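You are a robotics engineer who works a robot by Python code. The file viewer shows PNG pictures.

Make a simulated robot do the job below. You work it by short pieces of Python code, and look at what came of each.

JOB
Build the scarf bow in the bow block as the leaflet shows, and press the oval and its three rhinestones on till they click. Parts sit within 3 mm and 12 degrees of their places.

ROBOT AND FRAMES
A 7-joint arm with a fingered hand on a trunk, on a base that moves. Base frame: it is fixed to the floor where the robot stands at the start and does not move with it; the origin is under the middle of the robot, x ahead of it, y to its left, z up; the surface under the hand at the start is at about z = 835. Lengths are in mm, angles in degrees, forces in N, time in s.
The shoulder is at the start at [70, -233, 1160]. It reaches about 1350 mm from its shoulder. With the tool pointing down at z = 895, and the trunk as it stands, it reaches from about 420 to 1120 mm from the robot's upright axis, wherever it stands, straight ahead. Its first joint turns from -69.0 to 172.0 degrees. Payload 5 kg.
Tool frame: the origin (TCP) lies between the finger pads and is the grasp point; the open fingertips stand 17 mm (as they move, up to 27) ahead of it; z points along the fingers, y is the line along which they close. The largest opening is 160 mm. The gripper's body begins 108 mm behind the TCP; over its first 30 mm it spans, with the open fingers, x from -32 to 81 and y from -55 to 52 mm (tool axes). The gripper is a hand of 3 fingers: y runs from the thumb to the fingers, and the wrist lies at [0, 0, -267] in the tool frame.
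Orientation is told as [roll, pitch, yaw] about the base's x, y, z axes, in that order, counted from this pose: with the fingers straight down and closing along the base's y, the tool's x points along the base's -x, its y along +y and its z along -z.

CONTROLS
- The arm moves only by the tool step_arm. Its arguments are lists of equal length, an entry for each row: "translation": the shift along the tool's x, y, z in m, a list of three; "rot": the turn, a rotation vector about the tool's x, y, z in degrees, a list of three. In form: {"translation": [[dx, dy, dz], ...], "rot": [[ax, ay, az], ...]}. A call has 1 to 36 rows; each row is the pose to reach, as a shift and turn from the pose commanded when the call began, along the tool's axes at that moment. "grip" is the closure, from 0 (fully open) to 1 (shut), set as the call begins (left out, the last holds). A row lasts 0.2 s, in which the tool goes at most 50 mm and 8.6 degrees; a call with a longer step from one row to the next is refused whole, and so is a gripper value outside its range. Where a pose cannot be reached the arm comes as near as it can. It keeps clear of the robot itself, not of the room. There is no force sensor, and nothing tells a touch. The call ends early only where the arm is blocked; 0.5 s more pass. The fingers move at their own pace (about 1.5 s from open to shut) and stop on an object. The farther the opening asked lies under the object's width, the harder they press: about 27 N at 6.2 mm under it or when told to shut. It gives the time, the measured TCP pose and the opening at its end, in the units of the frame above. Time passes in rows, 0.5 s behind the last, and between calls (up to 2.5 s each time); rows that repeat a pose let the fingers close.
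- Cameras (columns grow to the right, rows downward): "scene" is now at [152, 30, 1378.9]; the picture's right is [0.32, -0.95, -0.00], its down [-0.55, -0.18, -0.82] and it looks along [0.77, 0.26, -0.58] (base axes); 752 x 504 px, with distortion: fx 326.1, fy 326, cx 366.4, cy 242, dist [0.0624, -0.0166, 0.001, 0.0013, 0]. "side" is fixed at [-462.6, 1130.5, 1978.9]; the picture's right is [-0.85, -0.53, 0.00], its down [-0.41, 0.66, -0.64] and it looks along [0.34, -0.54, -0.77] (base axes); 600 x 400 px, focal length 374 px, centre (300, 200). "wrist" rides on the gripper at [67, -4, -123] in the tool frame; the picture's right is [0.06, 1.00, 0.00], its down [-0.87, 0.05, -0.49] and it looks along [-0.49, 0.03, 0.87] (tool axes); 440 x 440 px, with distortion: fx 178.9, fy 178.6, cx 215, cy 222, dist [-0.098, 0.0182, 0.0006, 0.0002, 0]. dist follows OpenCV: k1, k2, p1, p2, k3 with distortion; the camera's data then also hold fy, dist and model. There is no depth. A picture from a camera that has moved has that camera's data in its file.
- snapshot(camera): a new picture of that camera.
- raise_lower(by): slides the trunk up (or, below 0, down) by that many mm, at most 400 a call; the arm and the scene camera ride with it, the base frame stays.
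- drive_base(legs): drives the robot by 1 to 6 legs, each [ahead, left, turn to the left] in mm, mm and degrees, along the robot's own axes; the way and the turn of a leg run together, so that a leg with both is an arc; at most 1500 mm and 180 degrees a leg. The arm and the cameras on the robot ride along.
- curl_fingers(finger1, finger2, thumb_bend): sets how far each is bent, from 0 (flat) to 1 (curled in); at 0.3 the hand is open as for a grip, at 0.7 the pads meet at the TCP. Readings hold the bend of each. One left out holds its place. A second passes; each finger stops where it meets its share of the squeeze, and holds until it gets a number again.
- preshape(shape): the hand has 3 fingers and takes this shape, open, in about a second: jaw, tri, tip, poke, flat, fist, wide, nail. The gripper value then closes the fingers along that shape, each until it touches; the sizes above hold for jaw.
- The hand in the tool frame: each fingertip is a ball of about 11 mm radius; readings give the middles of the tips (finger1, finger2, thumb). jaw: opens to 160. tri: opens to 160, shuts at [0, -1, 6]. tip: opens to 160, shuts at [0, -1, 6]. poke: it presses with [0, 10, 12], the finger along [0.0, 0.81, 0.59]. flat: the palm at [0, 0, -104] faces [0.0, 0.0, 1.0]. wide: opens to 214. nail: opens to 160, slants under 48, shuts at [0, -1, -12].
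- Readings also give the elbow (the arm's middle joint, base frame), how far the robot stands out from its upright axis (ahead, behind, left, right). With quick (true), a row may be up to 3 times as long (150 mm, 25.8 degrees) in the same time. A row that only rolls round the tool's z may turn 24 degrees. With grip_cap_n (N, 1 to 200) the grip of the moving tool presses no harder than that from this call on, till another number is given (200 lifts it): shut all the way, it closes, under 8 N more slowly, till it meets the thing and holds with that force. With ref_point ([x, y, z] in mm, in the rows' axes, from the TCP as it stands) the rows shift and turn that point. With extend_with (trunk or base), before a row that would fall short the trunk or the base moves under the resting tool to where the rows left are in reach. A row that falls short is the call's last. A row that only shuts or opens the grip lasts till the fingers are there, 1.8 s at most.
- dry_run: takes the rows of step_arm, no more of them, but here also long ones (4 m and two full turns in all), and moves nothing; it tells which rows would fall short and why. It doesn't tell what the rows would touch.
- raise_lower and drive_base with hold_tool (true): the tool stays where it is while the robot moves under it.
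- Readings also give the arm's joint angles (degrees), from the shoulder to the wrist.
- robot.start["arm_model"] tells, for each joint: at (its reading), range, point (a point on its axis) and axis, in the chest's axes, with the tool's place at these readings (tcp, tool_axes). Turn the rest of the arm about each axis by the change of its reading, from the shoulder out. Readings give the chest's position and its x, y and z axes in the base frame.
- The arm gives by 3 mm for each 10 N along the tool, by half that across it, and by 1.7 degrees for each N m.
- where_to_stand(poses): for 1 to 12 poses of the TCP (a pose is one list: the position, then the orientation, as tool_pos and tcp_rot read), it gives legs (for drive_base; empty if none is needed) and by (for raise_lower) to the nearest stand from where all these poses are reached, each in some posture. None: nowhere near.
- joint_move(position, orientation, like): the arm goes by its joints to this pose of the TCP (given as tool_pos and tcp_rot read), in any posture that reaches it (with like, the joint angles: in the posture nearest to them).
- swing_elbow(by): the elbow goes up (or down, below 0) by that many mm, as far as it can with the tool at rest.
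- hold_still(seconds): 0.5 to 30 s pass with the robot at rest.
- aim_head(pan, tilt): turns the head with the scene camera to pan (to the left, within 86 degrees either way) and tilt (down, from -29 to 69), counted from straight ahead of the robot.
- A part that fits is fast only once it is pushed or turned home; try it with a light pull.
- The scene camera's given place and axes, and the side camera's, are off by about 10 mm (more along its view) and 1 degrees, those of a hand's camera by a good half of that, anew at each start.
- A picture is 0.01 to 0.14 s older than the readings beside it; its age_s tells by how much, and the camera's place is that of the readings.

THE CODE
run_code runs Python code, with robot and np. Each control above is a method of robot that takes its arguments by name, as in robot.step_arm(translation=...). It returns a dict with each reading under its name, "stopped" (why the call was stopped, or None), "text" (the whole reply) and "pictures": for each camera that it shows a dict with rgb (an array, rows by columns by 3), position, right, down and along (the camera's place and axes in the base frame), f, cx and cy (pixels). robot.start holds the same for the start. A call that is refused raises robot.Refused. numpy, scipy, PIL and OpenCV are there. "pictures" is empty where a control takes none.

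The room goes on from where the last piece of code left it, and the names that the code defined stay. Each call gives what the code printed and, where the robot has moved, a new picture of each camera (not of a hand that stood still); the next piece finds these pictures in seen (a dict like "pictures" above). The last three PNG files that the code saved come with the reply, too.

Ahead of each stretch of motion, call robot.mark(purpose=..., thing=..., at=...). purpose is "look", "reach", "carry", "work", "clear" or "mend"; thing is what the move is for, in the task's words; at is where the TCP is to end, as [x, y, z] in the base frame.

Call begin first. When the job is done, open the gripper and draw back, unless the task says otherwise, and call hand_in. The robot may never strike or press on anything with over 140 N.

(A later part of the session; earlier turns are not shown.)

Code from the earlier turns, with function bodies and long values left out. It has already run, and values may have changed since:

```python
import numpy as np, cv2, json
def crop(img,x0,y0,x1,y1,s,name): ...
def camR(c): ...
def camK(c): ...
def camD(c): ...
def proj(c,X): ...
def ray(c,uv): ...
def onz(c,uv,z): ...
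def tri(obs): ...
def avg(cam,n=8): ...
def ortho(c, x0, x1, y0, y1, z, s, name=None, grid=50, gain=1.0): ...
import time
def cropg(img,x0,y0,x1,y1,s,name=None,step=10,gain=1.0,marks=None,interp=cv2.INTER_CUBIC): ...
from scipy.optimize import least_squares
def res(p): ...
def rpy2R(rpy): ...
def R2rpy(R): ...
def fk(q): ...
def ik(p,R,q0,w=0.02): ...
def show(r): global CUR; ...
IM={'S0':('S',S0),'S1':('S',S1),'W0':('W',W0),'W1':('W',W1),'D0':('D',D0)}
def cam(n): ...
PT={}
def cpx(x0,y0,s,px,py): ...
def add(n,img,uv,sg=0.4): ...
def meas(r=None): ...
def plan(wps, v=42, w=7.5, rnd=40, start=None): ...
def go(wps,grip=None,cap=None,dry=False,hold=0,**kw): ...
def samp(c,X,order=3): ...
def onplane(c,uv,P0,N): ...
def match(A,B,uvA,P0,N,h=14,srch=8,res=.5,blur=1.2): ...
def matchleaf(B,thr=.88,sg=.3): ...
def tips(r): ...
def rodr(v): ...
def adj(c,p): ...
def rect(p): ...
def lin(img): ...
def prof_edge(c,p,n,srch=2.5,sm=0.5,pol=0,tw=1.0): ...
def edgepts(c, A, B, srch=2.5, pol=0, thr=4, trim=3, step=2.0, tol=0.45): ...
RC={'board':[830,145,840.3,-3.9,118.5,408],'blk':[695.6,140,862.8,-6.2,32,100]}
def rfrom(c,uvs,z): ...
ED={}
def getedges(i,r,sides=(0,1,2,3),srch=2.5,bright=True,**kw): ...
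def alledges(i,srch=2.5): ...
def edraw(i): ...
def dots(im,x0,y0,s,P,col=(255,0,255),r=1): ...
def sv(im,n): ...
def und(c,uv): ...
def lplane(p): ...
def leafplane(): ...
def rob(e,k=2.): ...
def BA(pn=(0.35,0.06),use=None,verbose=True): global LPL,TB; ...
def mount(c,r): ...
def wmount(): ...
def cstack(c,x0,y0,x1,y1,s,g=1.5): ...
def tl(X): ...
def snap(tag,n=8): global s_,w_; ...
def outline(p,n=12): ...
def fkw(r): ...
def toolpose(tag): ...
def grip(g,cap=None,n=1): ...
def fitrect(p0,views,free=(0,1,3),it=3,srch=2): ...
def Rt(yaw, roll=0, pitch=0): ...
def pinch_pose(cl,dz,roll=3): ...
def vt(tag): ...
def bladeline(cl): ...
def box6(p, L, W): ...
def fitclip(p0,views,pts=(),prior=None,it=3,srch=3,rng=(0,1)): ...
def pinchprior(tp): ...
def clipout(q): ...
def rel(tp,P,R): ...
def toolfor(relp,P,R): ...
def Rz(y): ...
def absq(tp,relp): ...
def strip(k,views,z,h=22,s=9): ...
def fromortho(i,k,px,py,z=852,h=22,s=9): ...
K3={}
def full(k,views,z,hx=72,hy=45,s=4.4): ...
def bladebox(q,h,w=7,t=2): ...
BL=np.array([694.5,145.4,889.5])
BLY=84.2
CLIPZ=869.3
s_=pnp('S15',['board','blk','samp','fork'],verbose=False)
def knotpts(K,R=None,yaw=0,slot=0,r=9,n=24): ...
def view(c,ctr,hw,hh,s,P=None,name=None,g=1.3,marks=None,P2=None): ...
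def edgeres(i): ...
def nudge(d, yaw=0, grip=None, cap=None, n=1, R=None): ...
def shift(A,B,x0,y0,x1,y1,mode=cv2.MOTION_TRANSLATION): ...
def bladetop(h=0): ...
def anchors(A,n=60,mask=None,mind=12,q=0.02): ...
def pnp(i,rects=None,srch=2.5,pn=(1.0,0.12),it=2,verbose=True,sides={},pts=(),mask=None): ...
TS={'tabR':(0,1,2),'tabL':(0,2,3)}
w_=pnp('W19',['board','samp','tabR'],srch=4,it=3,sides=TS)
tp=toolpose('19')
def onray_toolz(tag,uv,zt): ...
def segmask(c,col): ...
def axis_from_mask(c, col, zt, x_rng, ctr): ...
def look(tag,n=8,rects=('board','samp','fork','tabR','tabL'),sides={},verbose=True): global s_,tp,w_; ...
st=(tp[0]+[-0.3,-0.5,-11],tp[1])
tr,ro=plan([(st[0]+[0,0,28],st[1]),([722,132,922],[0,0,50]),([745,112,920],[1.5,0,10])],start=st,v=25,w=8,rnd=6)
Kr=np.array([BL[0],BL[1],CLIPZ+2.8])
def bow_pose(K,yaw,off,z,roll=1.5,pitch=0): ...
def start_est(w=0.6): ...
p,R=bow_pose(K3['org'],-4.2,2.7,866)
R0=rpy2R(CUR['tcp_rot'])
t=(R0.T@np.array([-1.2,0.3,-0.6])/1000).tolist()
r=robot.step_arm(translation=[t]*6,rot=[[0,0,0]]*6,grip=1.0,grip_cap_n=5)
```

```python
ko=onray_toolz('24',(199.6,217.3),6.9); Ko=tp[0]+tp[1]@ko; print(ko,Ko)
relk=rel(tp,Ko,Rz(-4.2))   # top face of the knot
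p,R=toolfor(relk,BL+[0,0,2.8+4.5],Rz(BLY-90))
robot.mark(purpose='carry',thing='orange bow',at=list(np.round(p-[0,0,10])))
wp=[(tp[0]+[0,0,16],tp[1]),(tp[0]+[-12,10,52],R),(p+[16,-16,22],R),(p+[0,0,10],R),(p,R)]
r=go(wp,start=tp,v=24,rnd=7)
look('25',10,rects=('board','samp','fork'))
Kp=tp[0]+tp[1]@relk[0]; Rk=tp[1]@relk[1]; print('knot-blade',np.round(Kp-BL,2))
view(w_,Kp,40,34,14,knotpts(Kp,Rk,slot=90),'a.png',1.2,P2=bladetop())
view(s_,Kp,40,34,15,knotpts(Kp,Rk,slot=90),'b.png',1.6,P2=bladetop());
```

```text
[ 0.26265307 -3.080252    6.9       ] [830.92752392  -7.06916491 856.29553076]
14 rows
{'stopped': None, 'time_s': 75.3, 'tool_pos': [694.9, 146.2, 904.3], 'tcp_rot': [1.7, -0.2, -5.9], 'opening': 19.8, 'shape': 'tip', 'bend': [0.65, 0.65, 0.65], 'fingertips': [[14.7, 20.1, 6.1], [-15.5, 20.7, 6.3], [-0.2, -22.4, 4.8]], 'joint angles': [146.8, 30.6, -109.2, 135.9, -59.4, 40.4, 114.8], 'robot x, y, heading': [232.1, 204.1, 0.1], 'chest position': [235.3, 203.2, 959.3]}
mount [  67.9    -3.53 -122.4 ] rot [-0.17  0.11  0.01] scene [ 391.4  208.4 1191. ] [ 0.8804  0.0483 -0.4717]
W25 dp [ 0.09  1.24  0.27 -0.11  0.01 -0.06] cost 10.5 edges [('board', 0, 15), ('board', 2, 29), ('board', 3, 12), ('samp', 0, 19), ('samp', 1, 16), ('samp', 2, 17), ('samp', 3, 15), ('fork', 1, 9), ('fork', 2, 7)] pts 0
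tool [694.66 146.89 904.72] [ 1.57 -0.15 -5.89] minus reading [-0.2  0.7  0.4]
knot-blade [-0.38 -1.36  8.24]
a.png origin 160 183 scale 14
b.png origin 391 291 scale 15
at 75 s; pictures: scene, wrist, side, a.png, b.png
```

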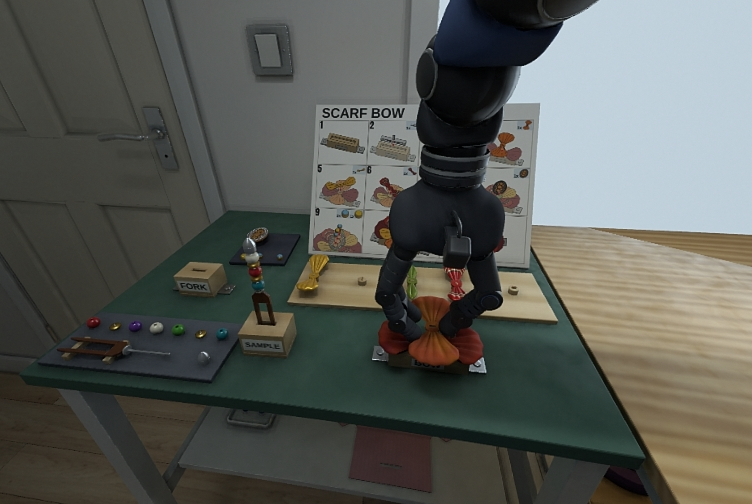

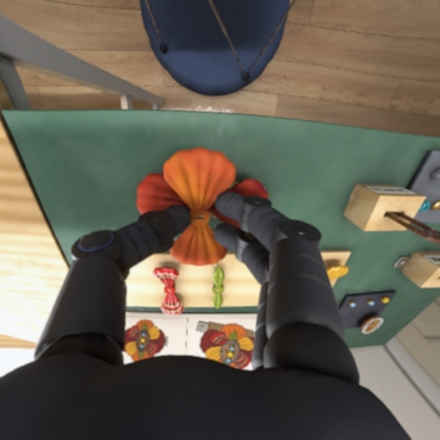

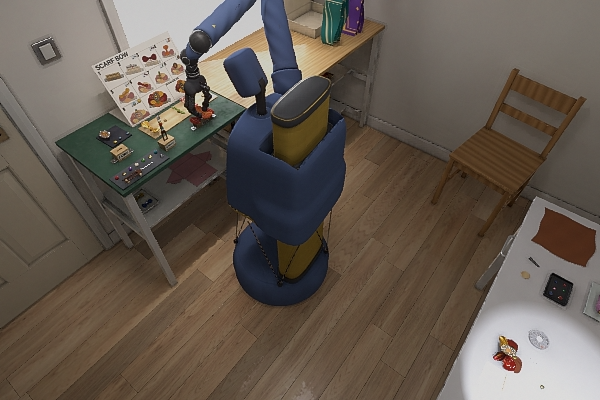

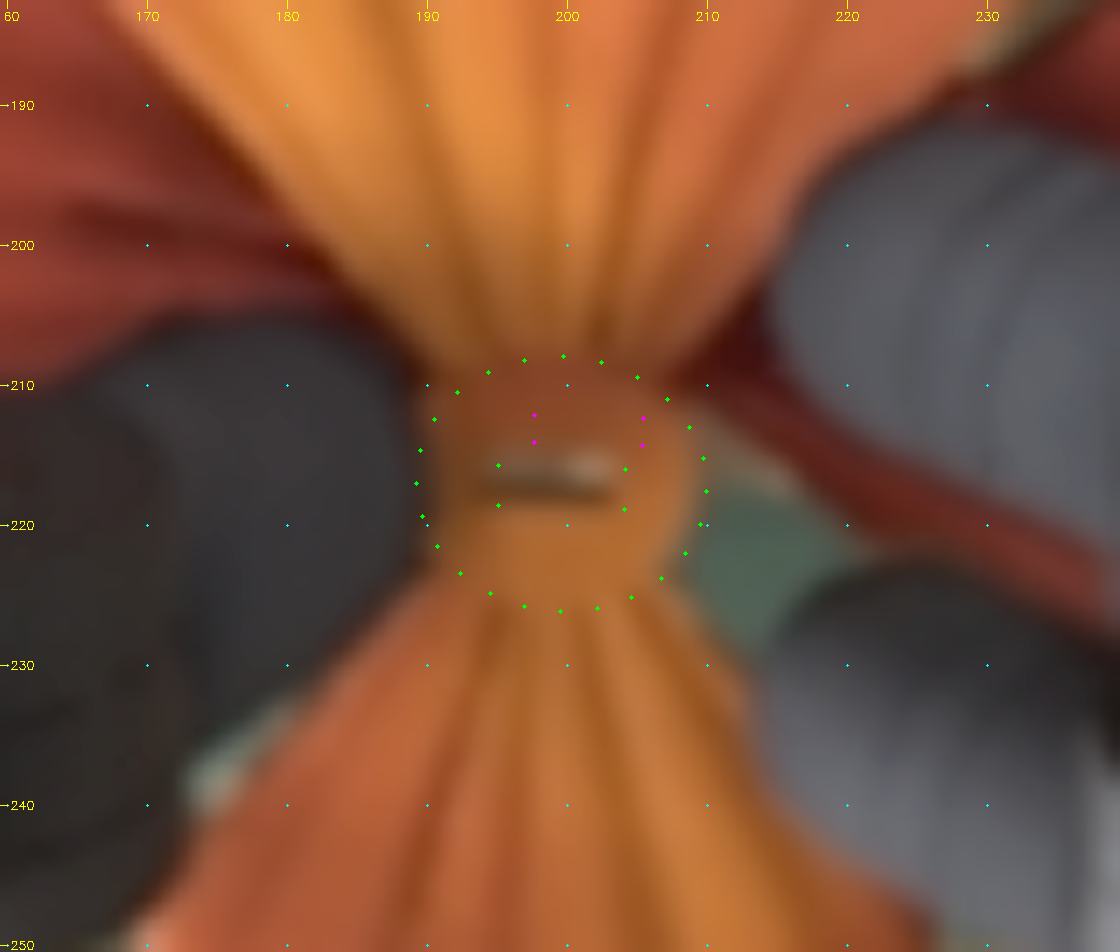

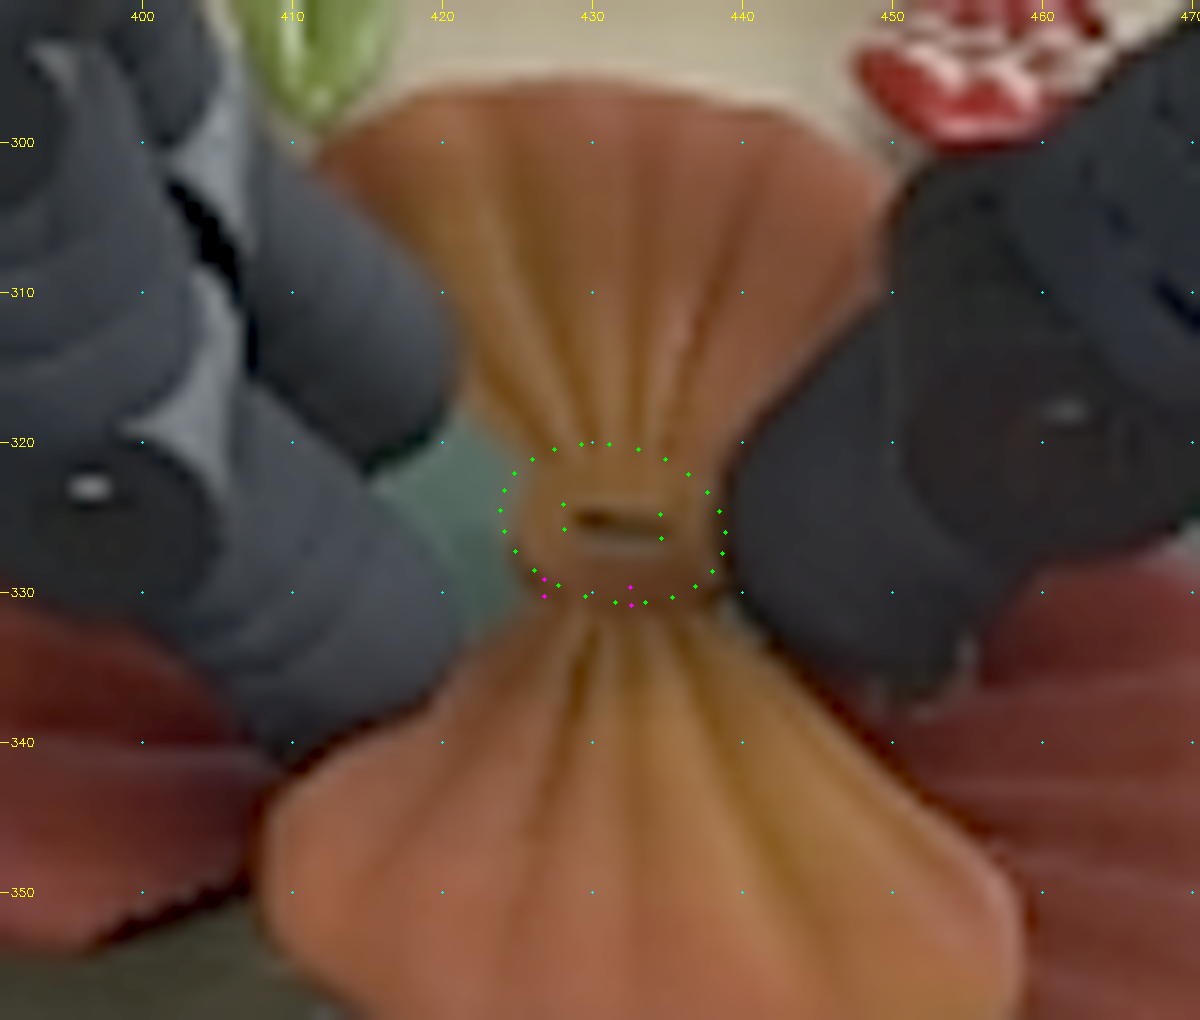

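```python
def getedges(i,r,sides=(0,1,2,3),srch=2.5,bright=True,**kw):
    c=cam(i); Q=rect(RC[r])
    for sd in sides:
        A,B=Q[sd],Q[(sd+1)%4]
        pol=0 if (bright is None or r=='table') else (-1 if bright else 1)
        if r=='table': e=np.concatenate([edgepts(c,A+(B-A)*t,A+(B-A)*(t+.25),srch,pol,step=4.,**kw) for t in (0,.25,.5,.75)])
        else: e=edgepts(c,A,B,srch,pol,**kw)
        ED.pop((i,r,sd),None)
        if len(e): ED[(i,r,sd)]=e
FL,FR,BLc=PT['tFL'],PT['tFR'],PT['tBL']; print(FL,FR,BLc)
ey=(FL-FR)[:2]; W_=np.linalg.norm(ey); yaw=np.degrees(np.arctan2(-ey[0],ey[1])); L_=np.linalg.norm((BLc-FL)[:2]); ctr=(FL+FR)[:2]/2+Rz(yaw)[:2,0]*L_/2
tb=np.array([ctr[0],ctr[1],837.8,yaw,L_,W_]); print(tb)
def fitline_table(p0,views,it=3):
    RC['table']=np.array(p0,float)
    for k in range(it):
        E=[]
        for i in views:
            getedges(i,'table',(0,),srch=4 if k==0 else 1.5); v=ED.pop((i,'table',0),None)
            if v is not None: c=cam(i); E.append((i,c,np.c_[und(c,v),np.ones(len(v))]))
        def f(x,raw=False):
            q=RC['table'].copy(); q[[0,2,3]]=x; r=[]
            for i,c,u in E:
                Q=(rect(q)-c['position'])@camR(c).T; n=np.cross(Q[0],Q[1]); n/=np.hypot(n[0],n[1]); e=u@n*c['f']
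                r.append(e if raw else rob(e/.25,1.2)/np.sqrt(max(1,len(u)/2.5)))
            return r if raw else np.concatenate(r)
        s=least_squares(f,RC['table'][[0,2,3]]); RC['table'][[0,2,3]]=s.x
    print(np.round(RC['table'],2),[(e[0],len(x),round(float(np.median(x)),2)) for e,x in zip(E,f(s.x,True))])
fitline_table(tb,['S1','S2','S14','S0','W0','W1','W7','W8','W12','W14','W19','W22'])
TS['table']=(0,)
w_=pnp('W25',['board','samp','fork','table'],srch=2.5,it=2,sides=TS); edgeres('W25'); tp=toolpose('25'); print(np.round(tp[0],2),np.round(R2rpy(tp[1]),2))
X,e=tri([(w_,np.array([198.6,216.7])),(s_,np.array([432.05,325.9]))]); print(X-BL,e,'in tool',tp[1].T@(X-tp[0]))
for i in ('W23','W24','W25'):
    A=axis_from_mask(IM[i][1],'org',5,[-52,-49,-46,38,42,46,50],ko); print(i,np.round(A,1).tolist())
```

```text
[662.83728681 661.58871776 837.25672693] [589.8700335  -50.40509179 835.71060597] [1170.64140488  612.48037798  837.09730763]
[880.11114261 279.58598786 837.8         -5.85141443 510.17315822
 715.72299453]
[880.2  279.59 835.39  -5.83 510.17 715.72] [('S1', 143, -0.01), ('S2', 144, -0.01), ('S14', 146, -0.0), ('S0', 64, -0.0), ('W0', 65, 0.26), ('W1', 71, 0.0), ('W7', 56, 0.32), ('W8', 88, -0.11), ('W12', 68, -0.13), ('W14', 76, -0.23), ('W19', 68, 0.22), ('W22', 77, 0.12)]
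W25 dp [ 0.09  1.02 -0.15 -0.11 -0.05 -0.01] cost 22.8 edges [('board', 0, 15), ('board', 2, 30), ('board', 3, 12), ('samp', 0, 19), ('samp', 1, 16), ('samp', 2, 17), ('samp', 3, 15), ('fork', 1, 9), ('fork', 2, 7), ('table', 0, 93)] pts 0
('W25', 'board', 0) 15 [0.51 0.19] [270. 253.]
('W25', 'board', 2) 30 [0.31 0.18] [193. 306.]
('W25', 'board', 3) 12 [0.09 0.16] [341. 271.]
('W25', 'samp', 0) 19 [0.34 0.14] [403. 196.]
('W25', 'samp', 1) 16 [0.21 0.08] [371. 214.]
('W25', 'samp', 2) 17 [0.29 0.07] [385. 230.]
('W25', 'samp', 3) 15 [0.33 0.17] [416. 213.]
('W25', 'fork', 1) 9 [0.27 0.08] [428. 278.]
('W25', 'fork', 2) 7 [0.32 0.08] [429. 287.]
('W25', 'table', 0) 93 [0.15 0.76] [218. 117.]
[694.25 146.77 904.96] [ 1.55 -0.15 -5.95]
[-1.1104812  -2.27973839  7.89596195] [array([0.1, 0. ]), array([0.1, 0. ])] in tool [ 0.49950684 -3.92297327  7.46254446]
W23 [[-52.0, 0.8, 13.4], [-49.0, 1.3, 34.1], [-46.0, 1.3, 40.7], [38.0, 0.6, 54.0], [42.0, 0.7, 54.1], [46.0, 0.7, 53.0], [50.0, 0.9, 47.4]]
W24 [[-52.0, -1.8, 32.3], [-49.0, -1.3, 39.6], [-46.0, -1.3, 45.6], [38.0, -0.6, 54.7], [42.0, -0.6, 54.2], [46.0, -0.3, 51.6], [50.0, -0.3, 43.2]]
W25 [[-52.0, -2.4, 30.3], [-49.0, -0.8, 39.2], [-46.0, -1.0, 44.7], [38.0, -1.1, 56.9], [42.0, -0.8, 54.8], [46.0, -0.7, 51.9], [50.0, -0.7, 43.4]]
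at 75 s; pictures: none, as the robot has not moved
```

```python
RC.pop('table'); [ED.pop(k) for k in list(ED) if k[1]=='table']
w_=pnp('W25',['board','samp','fork'],srch=2,it=2,sides=TS); tp=toolpose('25')
def slotfit(tagW,uvW,tagS,uvS,zt,sz=.6,sw=.3,ss=.2):
    w,s=cam('W'+tagW),cam('S'+tagS); t=toolpose(tagW)
    f=lambda X:np.r_[(proj(w,X)-uvW)/sw,(proj(s,X)-uvS)/ss,((t[1].T@(X-t[0]))[2]-zt)/sz]
    r=least_squares(f,t[0]); print('slot-blade',np.round(r.x-BL,2),'res',np.round(r.fun,1),'tool',np.round(t[1].T@(r.x-t[0]),2)); return r.x
X=slotfit('25',(198.6,216.7),'25',(432.05,325.9),7.2)
relk=rel(tp,X,Rz(-5.9))
p,R=toolfor(relk,BL+[0,0,3.8],Rz(BLY-90))
r=go([(p,R)],start=tp,v=3)
look('26',10,rects=('board','samp','fork'),verbose=False)
Kp=tp[0]+tp[1]@relk[0]; Rk=tp[1]@relk[1]; print('knot-blade',np.round(Kp-BL,2))
view(w_,Kp,18,15,26,knotpts(Kp,Rk,slot=90),'a.png',1.2,P2=bladetop())
view(s_,Kp,18,15,26,knotpts(Kp,Rk,slot=90),'b.png',1.6,P2=bladetop());
```

```text
W25 dp [ 0.1   1.25  0.27 -0.1   0.01 -0.06] cost 10.4 edges [('board', 0, 15), ('board', 2, 29), ('board', 3, 12), ('samp', 0, 19), ('samp', 1, 16), ('samp', 2, 17), ('samp', 3, 15), ('fork', 1, 9), ('fork', 2, 7)] pts 0
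slot-blade [-0.85 -2.23  7.76] res [-0.1 -0.3 -0.1 -0.3  0.3] tool [ 0.64 -4.02  7.35]
4 rows
{'stopped': None, 'time_s': 76.5, 'tool_pos': [695.8, 149.1, 900.7], 'tcp_rot': [1.7, -0.2, -5.9], 'opening': 19.8, 'shape': 'tip', 'bend': [0.65, 0.65, 0.65], 'fingertips': [[14.7, 20.1, 6.1], [-15.5, 20.7, 6.3], [-0.2, -22.4, 4.8]], 'joint angles': [146.3, 30.3, -109.2, 135.9, -59.3, 39.8, 115.0], 'robot x, y, heading': [232.1, 204.1, 0.1], 'chest position': [235.4, 203.2, 959.3]}
mount [  67.38   -4.69 -122.13] rot [-0.13  0.08  0.04] scene [ 391.5  208.5 1191. ] [ 0.8804  0.0483 -0.4717]
tool [695.82 149.48 900.89] [ 1.65 -0.14 -5.91] minus reading [0.  0.4 0.2]
knot-blade [0.3  0.37 3.92]
a.png origin 181 202 scale 26
b.png origin 412 312 scale 26
at 77 s; pictures: scene, wrist, side, a.png, b.png
```

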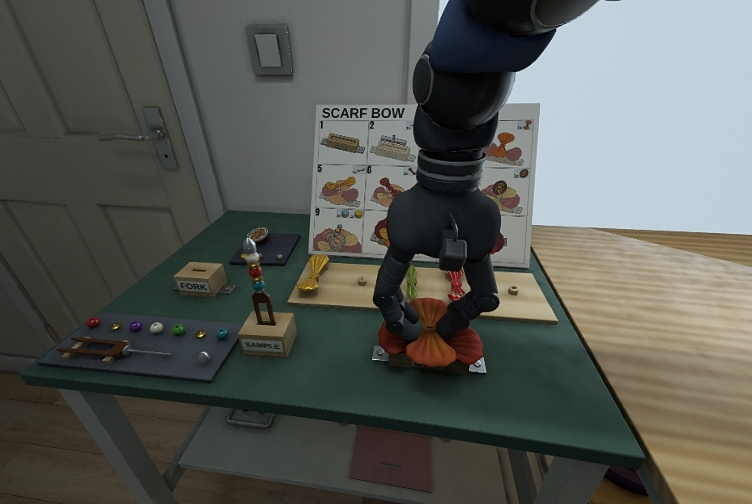

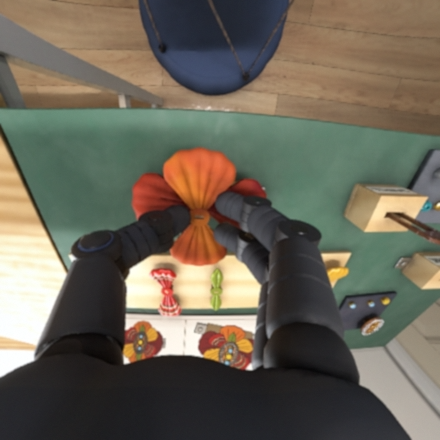

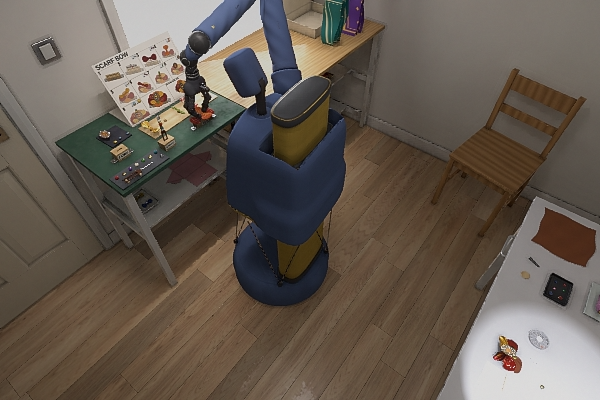

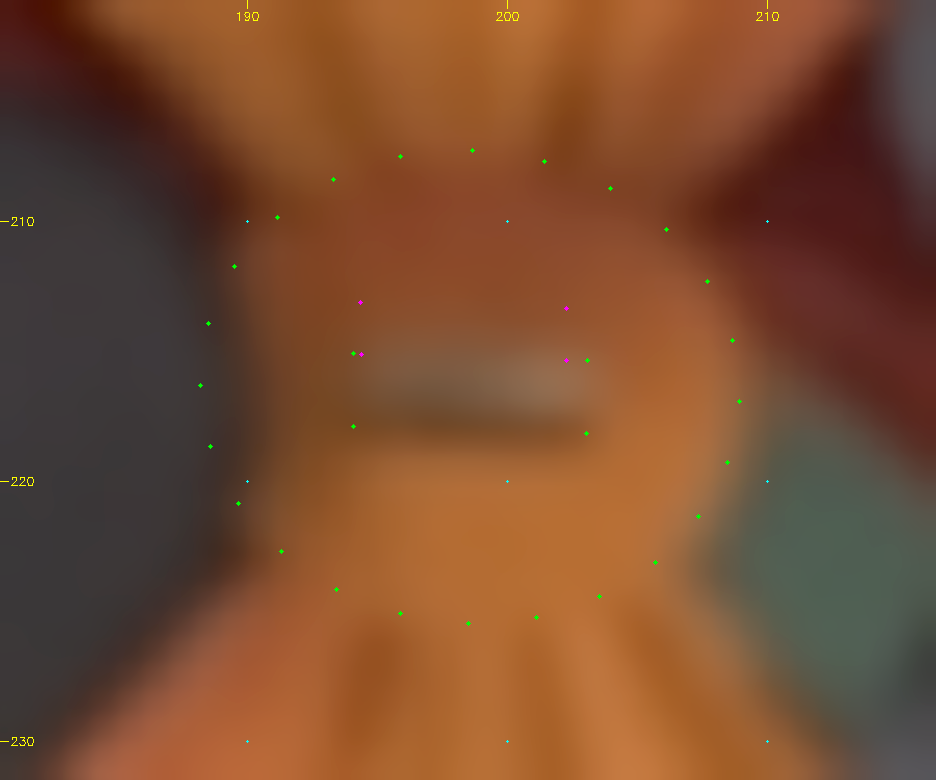

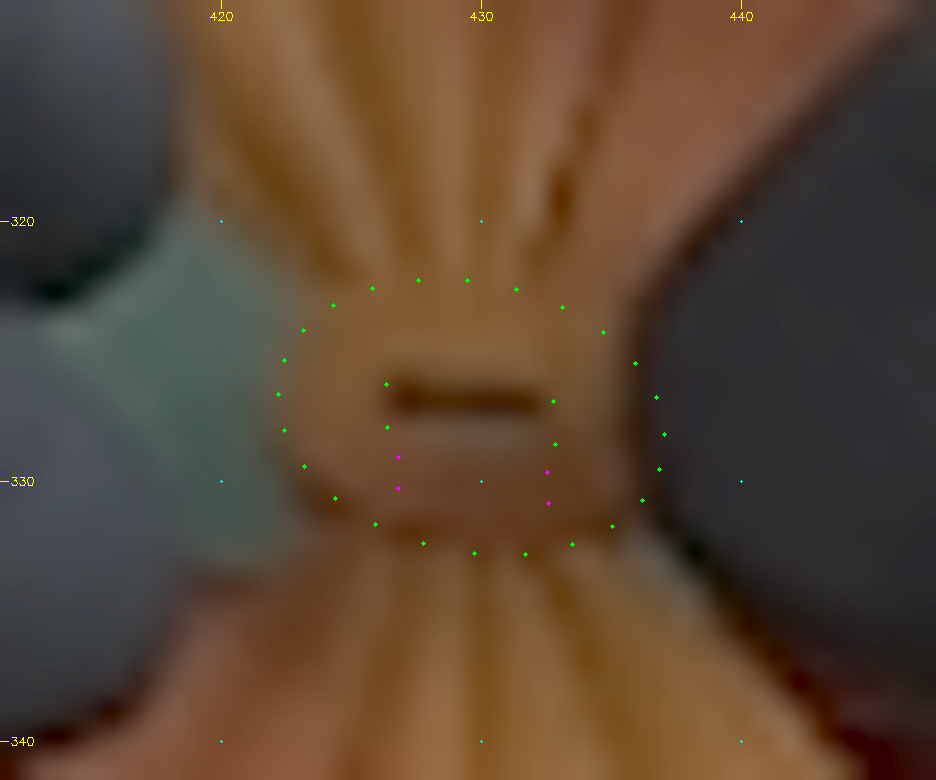

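```python
def steps(ds,**a):
    R0=rpy2R(CUR['tcp_rot']); r=robot.step_arm(translation=[(R0.T@np.array(d,float)/1000).tolist() for d in ds],rot=[[0,0,0]]*len(ds),**a); show(r); return r
r=steps([[-.3,-.35,-0.8],[-.3,-.35,-2.6],[-.3,-.35,-4.6],[-.3,-.35,-6.5]])
look('27',8,rects=('board','samp','fork'),verbose=False)
Kp=tp[0]+tp[1]@relk[0]; Rk=tp[1]@relk[1]; print('knot-blade',np.round(Kp-BL,2))
view(w_,Kp,36,30,13,knotpts(Kp,Rk,slot=90),'a.png',1.2,P2=bladetop())
view(s_,Kp,50,34,14,knotpts(Kp,Rk,slot=90),'b.png',1.6,P2=bladetop());
```

```text
{'stopped': None, 'time_s': 77.7, 'tool_pos': [694.8, 150.6, 893.3], 'tcp_rot': [1.7, -0.2, -5.9], 'opening': 19.9, 'shape': 'tip', 'bend': [0.65, 0.65, 0.65], 'fingertips': [[15.7, 20.1, 6.9], [-14.5, 20.0, 7.3], [-0.2, -22.4, 4.8]], 'joint angles': [145.8, 30.2, -109.2, 136.3, -59.2, 39.1, 115.4], 'robot x, y, heading': [232.1, 204.1, 0.1], 'chest position': [235.4, 203.2, 959.3]}
mount [  66.87   -4.58 -124.32] rot [-0.08  0.16  0.04] scene [ 391.6  208.5 1191. ] [ 0.8804  0.0483 -0.4718]
tool [695.16 149.45 895.2 ] [ 1.6  -0.16 -5.96] minus reading [ 0.4 -1.2  1.9]
knot-blade [-0.36  0.32 -1.77]
a.png origin 163 187 scale 13
b.png origin 379 297 scale 14
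at 78 s; pictures: scene, wrist, side, a.png, b.png
```

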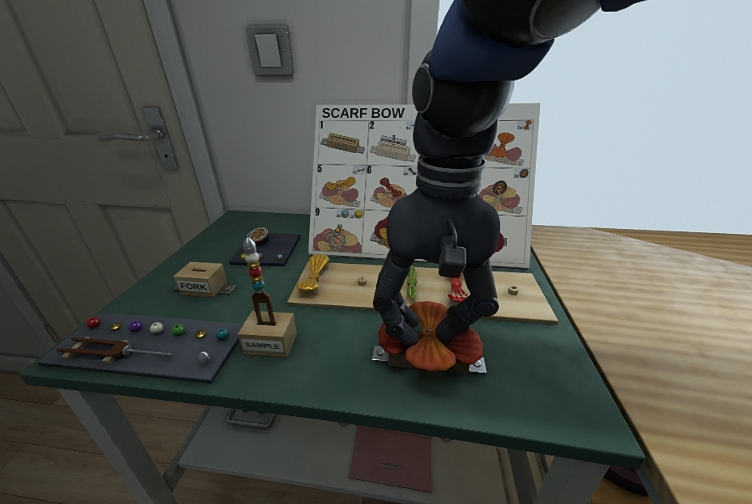

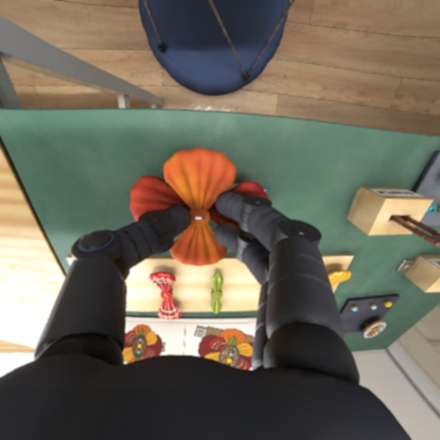

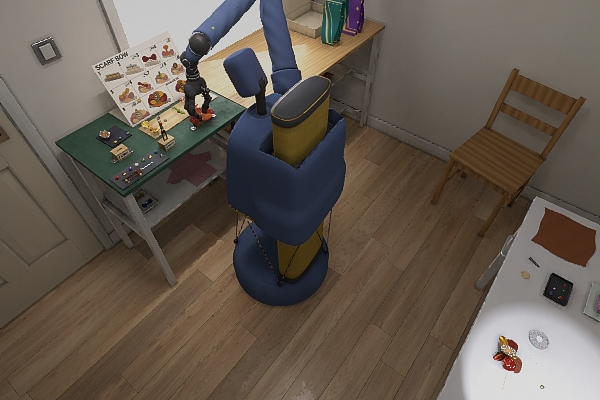

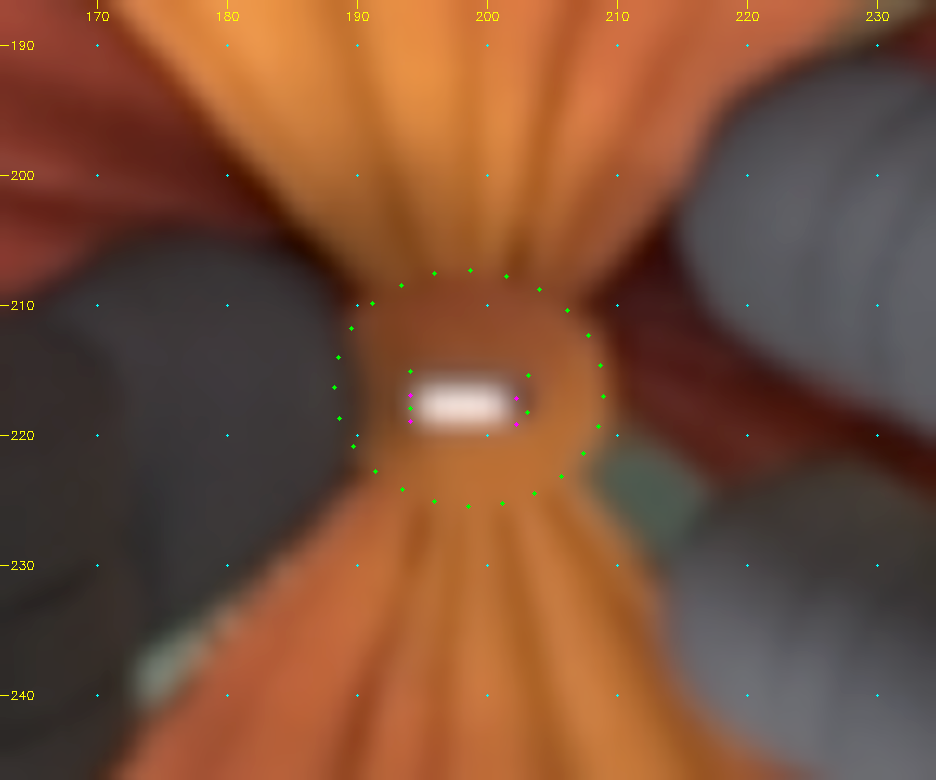

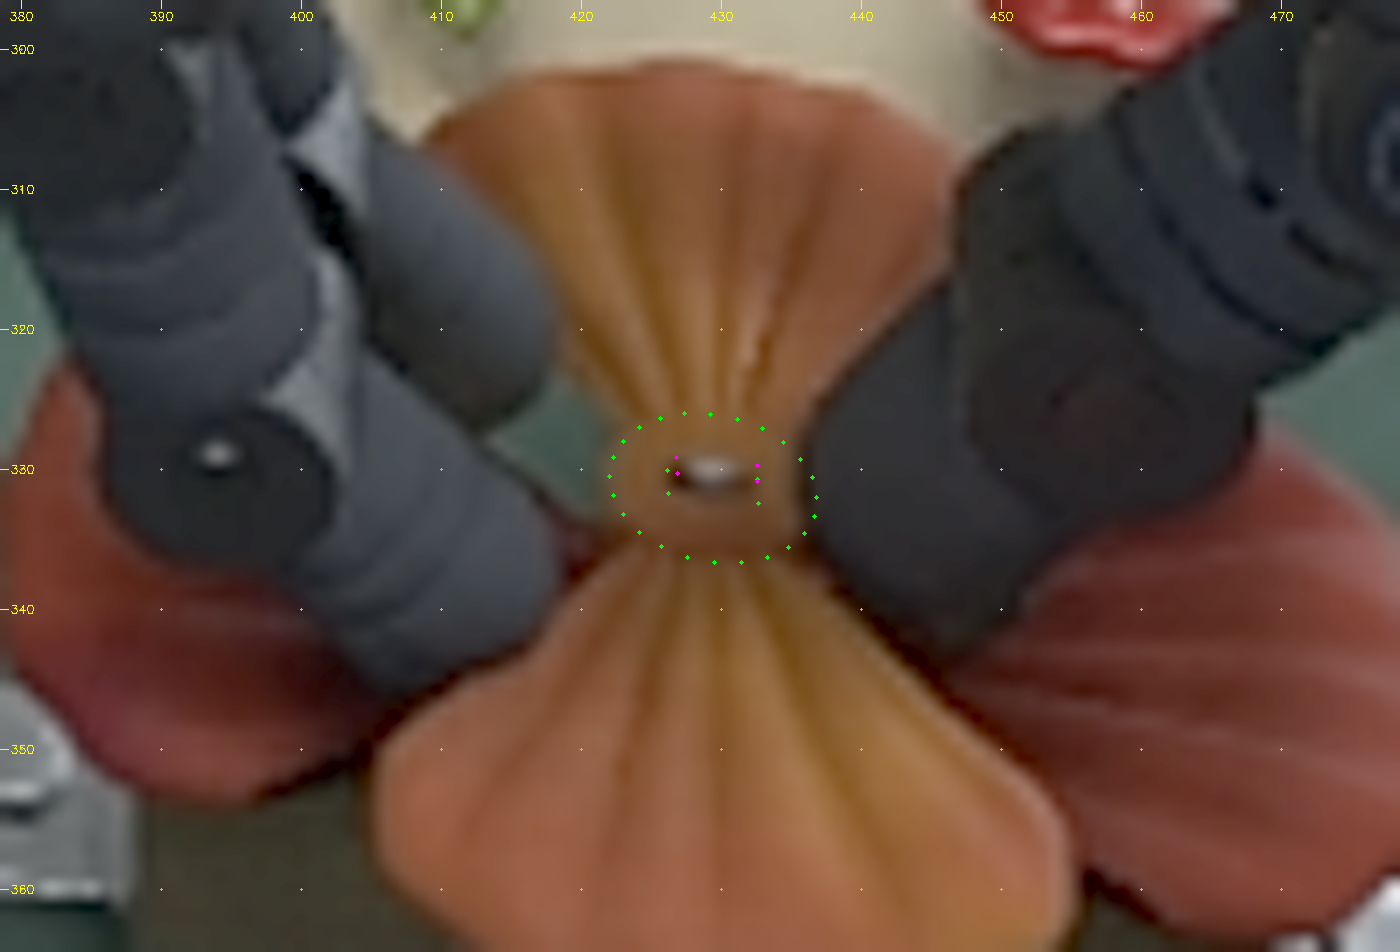

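```python
robot.mark(purpose='clear',thing='orange bow',at=[752,200,925])
tr,ro=plan([(tp[0]+[0,0,22],tp[1]),([752,200,925],[1.5,0,-4])],start=tp,v=25,w=8,rnd=6)
r=robot.step_arm(translation=[[0,0,0]]+tr,rot=[[0,0,0]]+ro,grip=0.76); show(r)
look('28',10,rects=('board','samp','fork','tabL'))
Kr=np.array([BL[0],BL[1],CLIPZ+5.6])
view(w_,Kr,80,72,8,knotpts(Kr,yaw=BLY),'a.png',1.2,P2=bladetop())
view(s_,Kr,65,48,12,knotpts(Kr,yaw=BLY),'b.png',1.5,P2=bladetop());
```

```text
{'stopped': None, 'time_s': 80.6, 'tool_pos': [750.1, 201.0, 923.3], 'tcp_rot': [1.5, 0.0, -3.7], 'opening': 38.4, 'shape': 'tip', 'bend': [0.6, 0.6, 0.6], 'fingertips': [[14.7, 30.1, 7.3], [-15.8, 29.6, 7.0], [0.3, -31.2, 5.5]], 'joint angles': [145.1, 23.9, -110.4, 126.0, -60.1, 41.6, 108.3], 'robot x, y, heading': [232.1, 204.1, 0.1], 'chest position': [235.5, 203.5, 959.4]}
mount [  64.82   -4.75 -124.27] rot [-0.13  0.11  0.14] scene [ 391.7  208.9 1191. ] [ 0.8803  0.0482 -0.4719]
W28 dp [-0.27 -0.61  1.09 -0.03  0.09  0.02] cost 15.9 edges [('board', 0, 40), ('board', 1, 32), ('board', 2, 32), ('samp', 0, 20), ('samp', 1, 19), ('samp', 2, 20), ('samp', 3, 16), ('fork', 0, 11), ('fork', 1, 11), ('fork', 2, 11), ('fork', 3, 7), ('tabL', 0, 9), ('tabL', 2, 8), ('tabL', 3, 18)] pts 0
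tool [751.53 200.1  923.87] [ 1.42  0.1  -3.6 ] minus reading [ 1.4 -0.9  0.6]
a.png origin 64 73 scale 8
b.png origin 364 291 scale 12
at 81 s; pictures: scene, wrist, side, a.png, b.png
```

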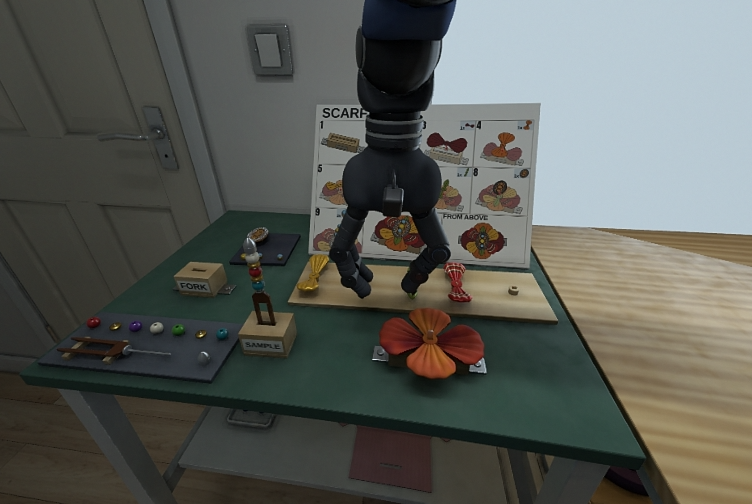

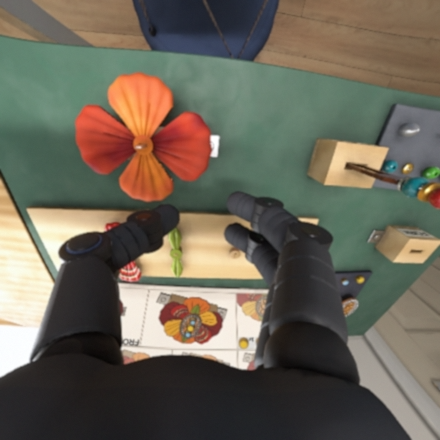

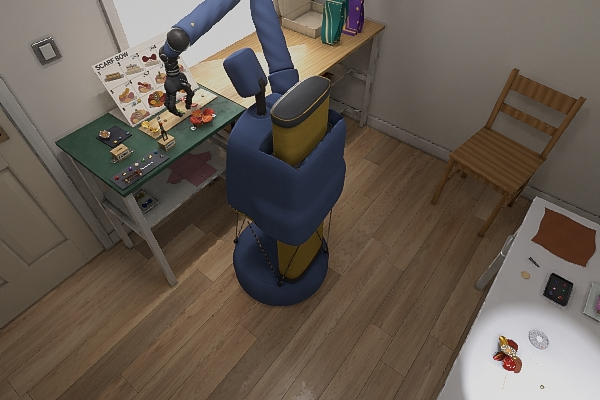

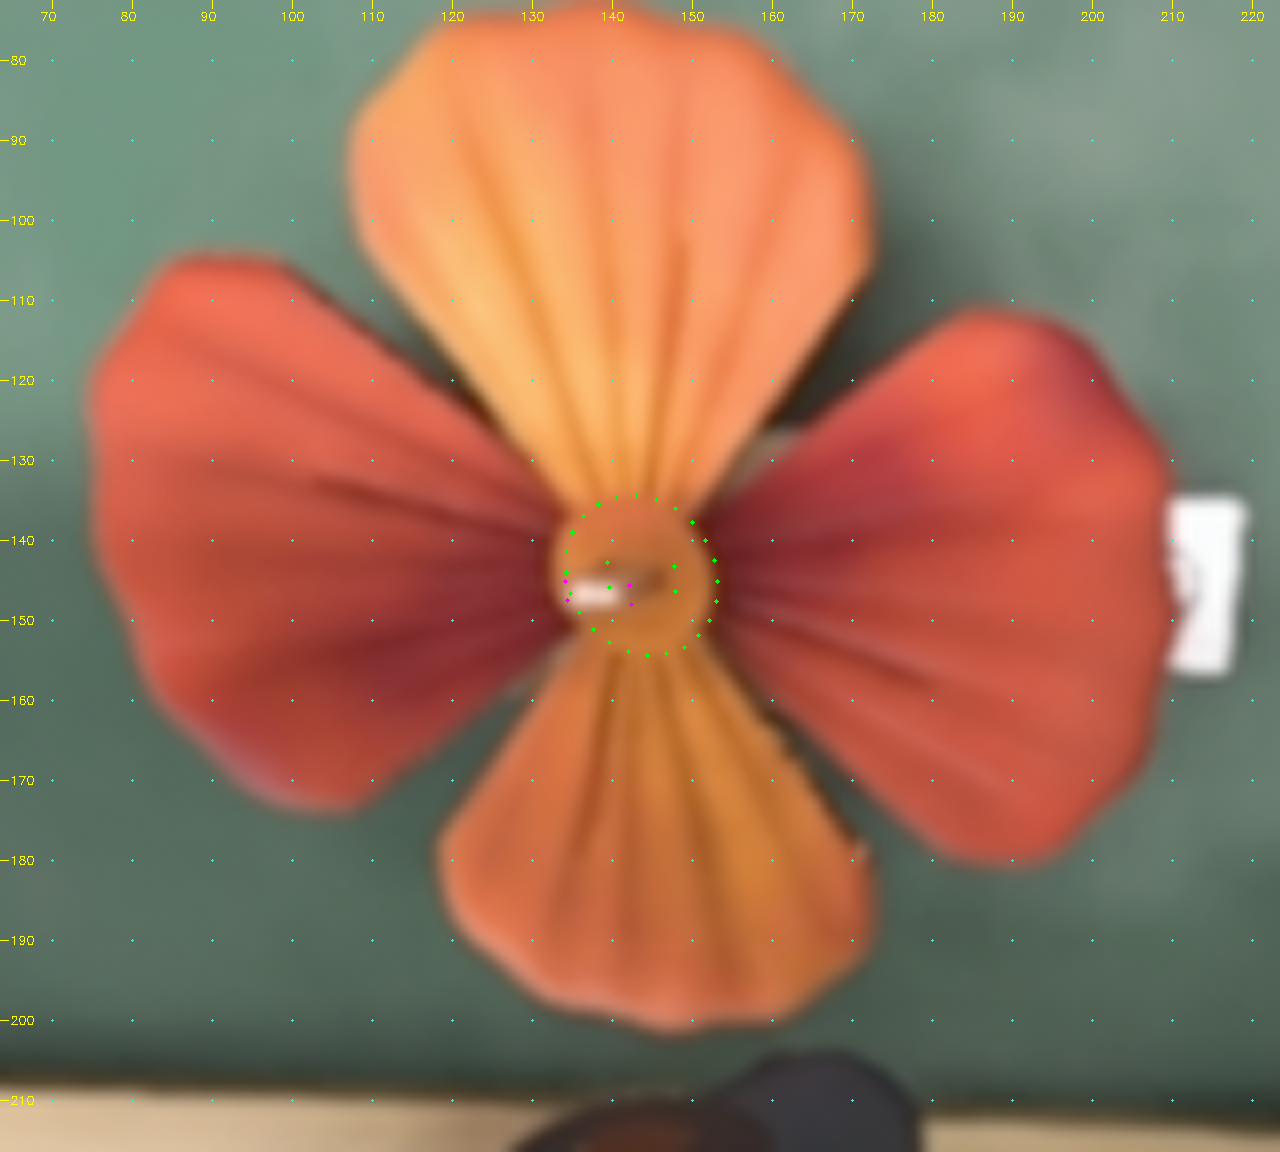

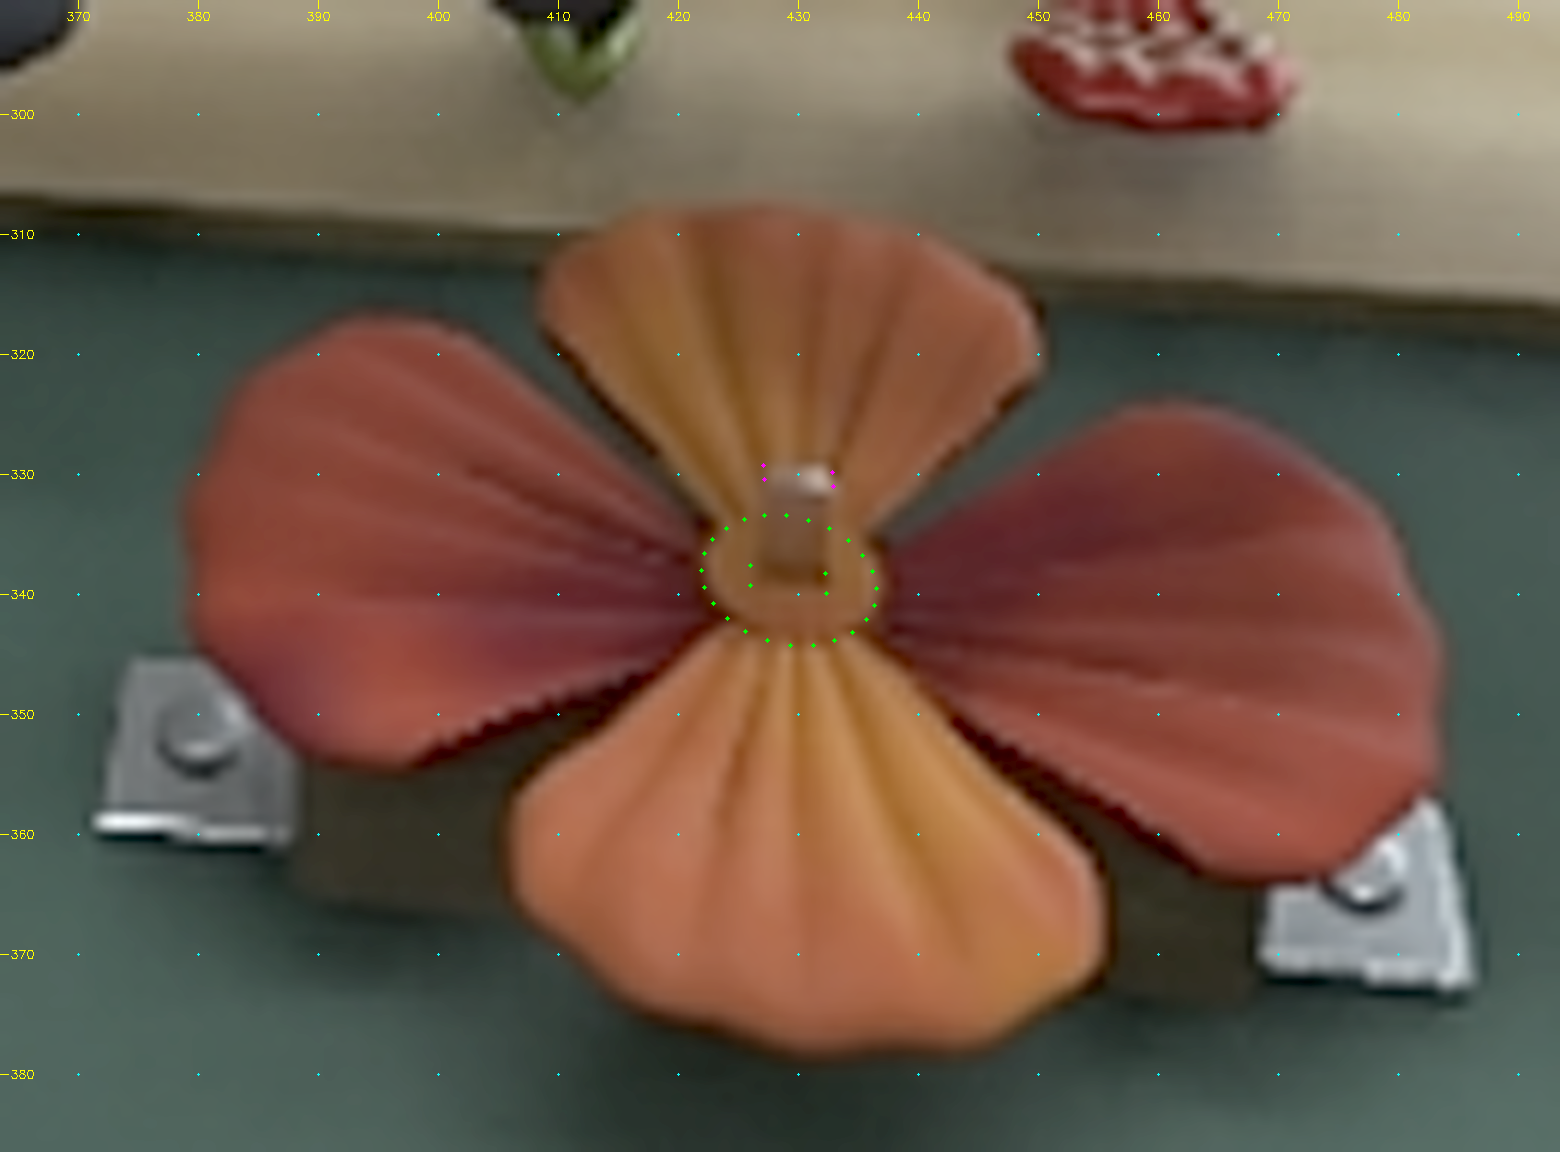

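```python
from scipy.spatial import ConvexHull
from scipy.interpolate import PchipInterpolator as PC
SS=np.array([0,.25,.5,.68,.82,.93,1.])
def wing(par,ns=22,na=28):
    # par: L, w(6), t(6), h(3); z from the knot's top
    L=par[0]; w=np.r_[par[1:7],0.5]; t=np.r_[par[7:13],0.3]; s=np.r_[np.linspace(0,.8,ns-8,endpoint=False),1-.2*np.linspace(1,0,8)**2]
    h=par[13]+par[14]*s+par[15]*s*s; a=np.linspace(0,2*np.pi,na,endpoint=False)
    W=PC(SS,w)(s); T=PC(SS,t)(s); r=8+(L-8)*s
    return np.stack([np.repeat(r[:,None],na,1),W[:,None]*np.cos(a),h[:,None]+T[:,None]*np.sin(a)],-1).reshape(-1,3)
def feat(c,col):
    f=np.log(c.get('f32',c['rgb']).astype(np.float32)+8); r,g,b=f[...,0],f[...,1],f[...,2]
    v={'red':r-g,'str':r-g,'org':r-b,'yel':(r+g)/2-b,'grn':2*g-b-r}[col]*100
    d=dict(c); d['f32']=np.repeat(v[...,None],3,2); return d
def handmask(c):
    f=c['f32']; sat=(f.max(2)-f.min(2))/(f.max(2)+5); m=(sat<.2)&(f.max(2)<150)
    m=cv2.morphologyEx(m.astype(np.uint8),cv2.MORPH_OPEN,np.ones((5,5),np.uint8))
    return cv2.dilate(m,np.ones((7,7),np.uint8))>0
def hullsd(P2,Q):
    eq=ConvexHull(P2).equations; return (Q@eq[:,:2].T+eq[:,2]).max(1)
def fitwing(col,K,yaw,views,par0,it=4,draw=None):
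    par=np.r_[par0,0.]; F={i:feat(cam(i),col) for i in views}; HM={i:handmask(cam(i)) for i in views}
    for k in range(it):
        E=[]; M=wing(par)
        for i in views:
            c=F[i]
            for sg in (0,180):
                X=K+M@Rz(yaw+par[16]+sg).T; Y=(X-c['position'])@camR(c).T
                if (Y[:,2]<=0).any() or (np.hypot(Y[:,0],Y[:,1])/Y[:,2]).max()>1.75: continue
                P2=proj(c,X); hv=ConvexHull(P2).vertices; pts=[]; ku=proj(c,K); kr=np.linalg.norm(proj(c,K+9*c['right'])-ku)
                Hp=P2[hv]; seg=np.roll(Hp,-1,0)-Hp; ln=np.linalg.norm(seg,axis=1); cum=np.r_[0,np.cumsum(ln)]
                for d in np.arange(0,cum[-1],2.0):
                    j=np.searchsorted(cum,d,'right')-1; p=Hp[j]+seg[j]*(d-cum[j])/ln[j]; n=np.array([seg[j][1],-seg[j][0]])/ln[j]
                    if np.linalg.norm(p-ku)<kr*1.45: continue
                    e=prof_edge(c,p,n,srch=3.5 if k<2 else 1.8,pol=-1,sm=.6)
                    if e and e[1]>4 and not HM[i][int(round(e[0][1])),int(round(e[0][0]))]: pts.append(e[0])
                if len(pts)>4: E.append((i,c,sg,np.array(pts)))
        def f(p):
            M=wing(p); r=[rob(hullsd(proj(c,K+M@Rz(yaw+p[16]+sg).T),Q)/.4,1.)/2 for i,c,sg,Q in E]
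            r.append((p[:16]-par0)/np.r_[4,[4]*6,[2.5]*6,1,8,3]); r.append(np.diff(p[7:11],2)/1.); r.append([p[16]/2])
            return np.concatenate(r)
        s=least_squares(f,par,diff_step=None,max_nfev=12,x_scale=1.); par=s.x
    L=par[0]; print(col,'L',round(L,1),'dyaw',round(par[16],2),'cost',round(2*s.cost,1),'n',sum(len(e[3]) for e in E))
    print(' r',np.round(8+(L-8)*SS[:6],1),'\n w',np.round(par[1:7],1),'\n t',np.round(par[7:13],1),'\n h',np.round((par[13]+par[14]*SS+par[15]*SS**2),1))
    if draw:
        out=[]
        for i in draw:
            c=cam(i); u=proj(c,K).astype(int); x0,y0=max(0,min(u[0]-65,c['rgb'].shape[1]-130)),max(0,min(u[1]-65,c['rgb'].shape[0]-130)); im=cropg(c,x0,y0,x0+130,y0+130,3,None,0,1.2)
            for sg in (0,180):
                P2=proj(c,K+wing(par)@Rz(yaw+par[16]+sg).T); Hp=P2[ConvexHull(P2).vertices]
                cv2.polylines(im,[np.round((Hp-[x0,y0]+.5)*3).astype(np.int32)],True,(0,0,255),1)
            cv2.putText(im,i,(4,14),0,.5,(255,255,0),1); out.append(im)
        return par,np.hstack(out)
    return par,None
WG={}
t0=time.time()
WG['yel'],i1=fitwing('yel',K3['yel'],-4.2,['S1','S14','W2','W3','W4','W6','W9','W10','W11','W15','W16'],np.array([54,3.5,8,13,17.5,18,13, 1.5,3,4.5,5.5,5,3.5, -1.4,12,0.]),draw=['S1','W4','W10','W16'])
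WG['str'],i2=fitwing('str',K3['str'],-4.2,['S1','S14','W1','W7','W19','W20','W15','W16','W23','W22','W26'],np.array([52,3.5,8,12.5,16.5,17.5,13, 1.5,3,4.5,5.5,5,3.5, -1.4,14,0.]),draw=['S1','W19','W16','W23'])
WG['grn'],i3=fitwing('grn',K3['grn'],-4.2,['S1','W2','W19','W20','W15','W16','W23','W24','W14'],np.array([46,3.5,6,8.3,8,6,3.5, 1.2,2,2.5,2.5,2,1.2, -1.4,3,0.]),draw=['S1','W19','W16','W23'])
print(time.time()-t0); sv(np.vstack([i1,i2,i3]),'a.png')
```

```text
yel L 52.8 dyaw 0.29 cost 194.0 n 795
 r [ 8.  19.2 30.4 38.5 44.7 49.7] 
 w [ 5.5  6.9 15.2 18.4 15.4 12.8] 
 t [1.3 2.9 4.6 6.1 7.5 1.8] 
 h [-3.3  1.2  4.6  6.5  7.6  8.3  8.6]
str L 52.7 dyaw 0.22 cost 222.3 n 681
 r [ 8.  19.2 30.4 38.4 44.7 49.6] 
 w [ 4.2  7.4 14.  17.9 15.5 12.7] 
 t [1.1 1.4 1.5 1.6 4.6 4.4] 
 h [-2.9 -1.2  0.8  2.4  3.8  5.   5.7]
grn L 47.1 dyaw 0.23 cost 112.4 n 494
 r [ 8.  17.8 27.5 34.6 40.  44.3] 
 w [3.3 6.2 8.2 6.9 5.2 3. ] 
 t [2.  3.1 4.1 4.8 3.2 1.5] 
 h [-3.  -2.9 -2.4 -2.  -1.6 -1.2 -0.9]
44.878302574157715
at 81 s; pictures: a.png
```

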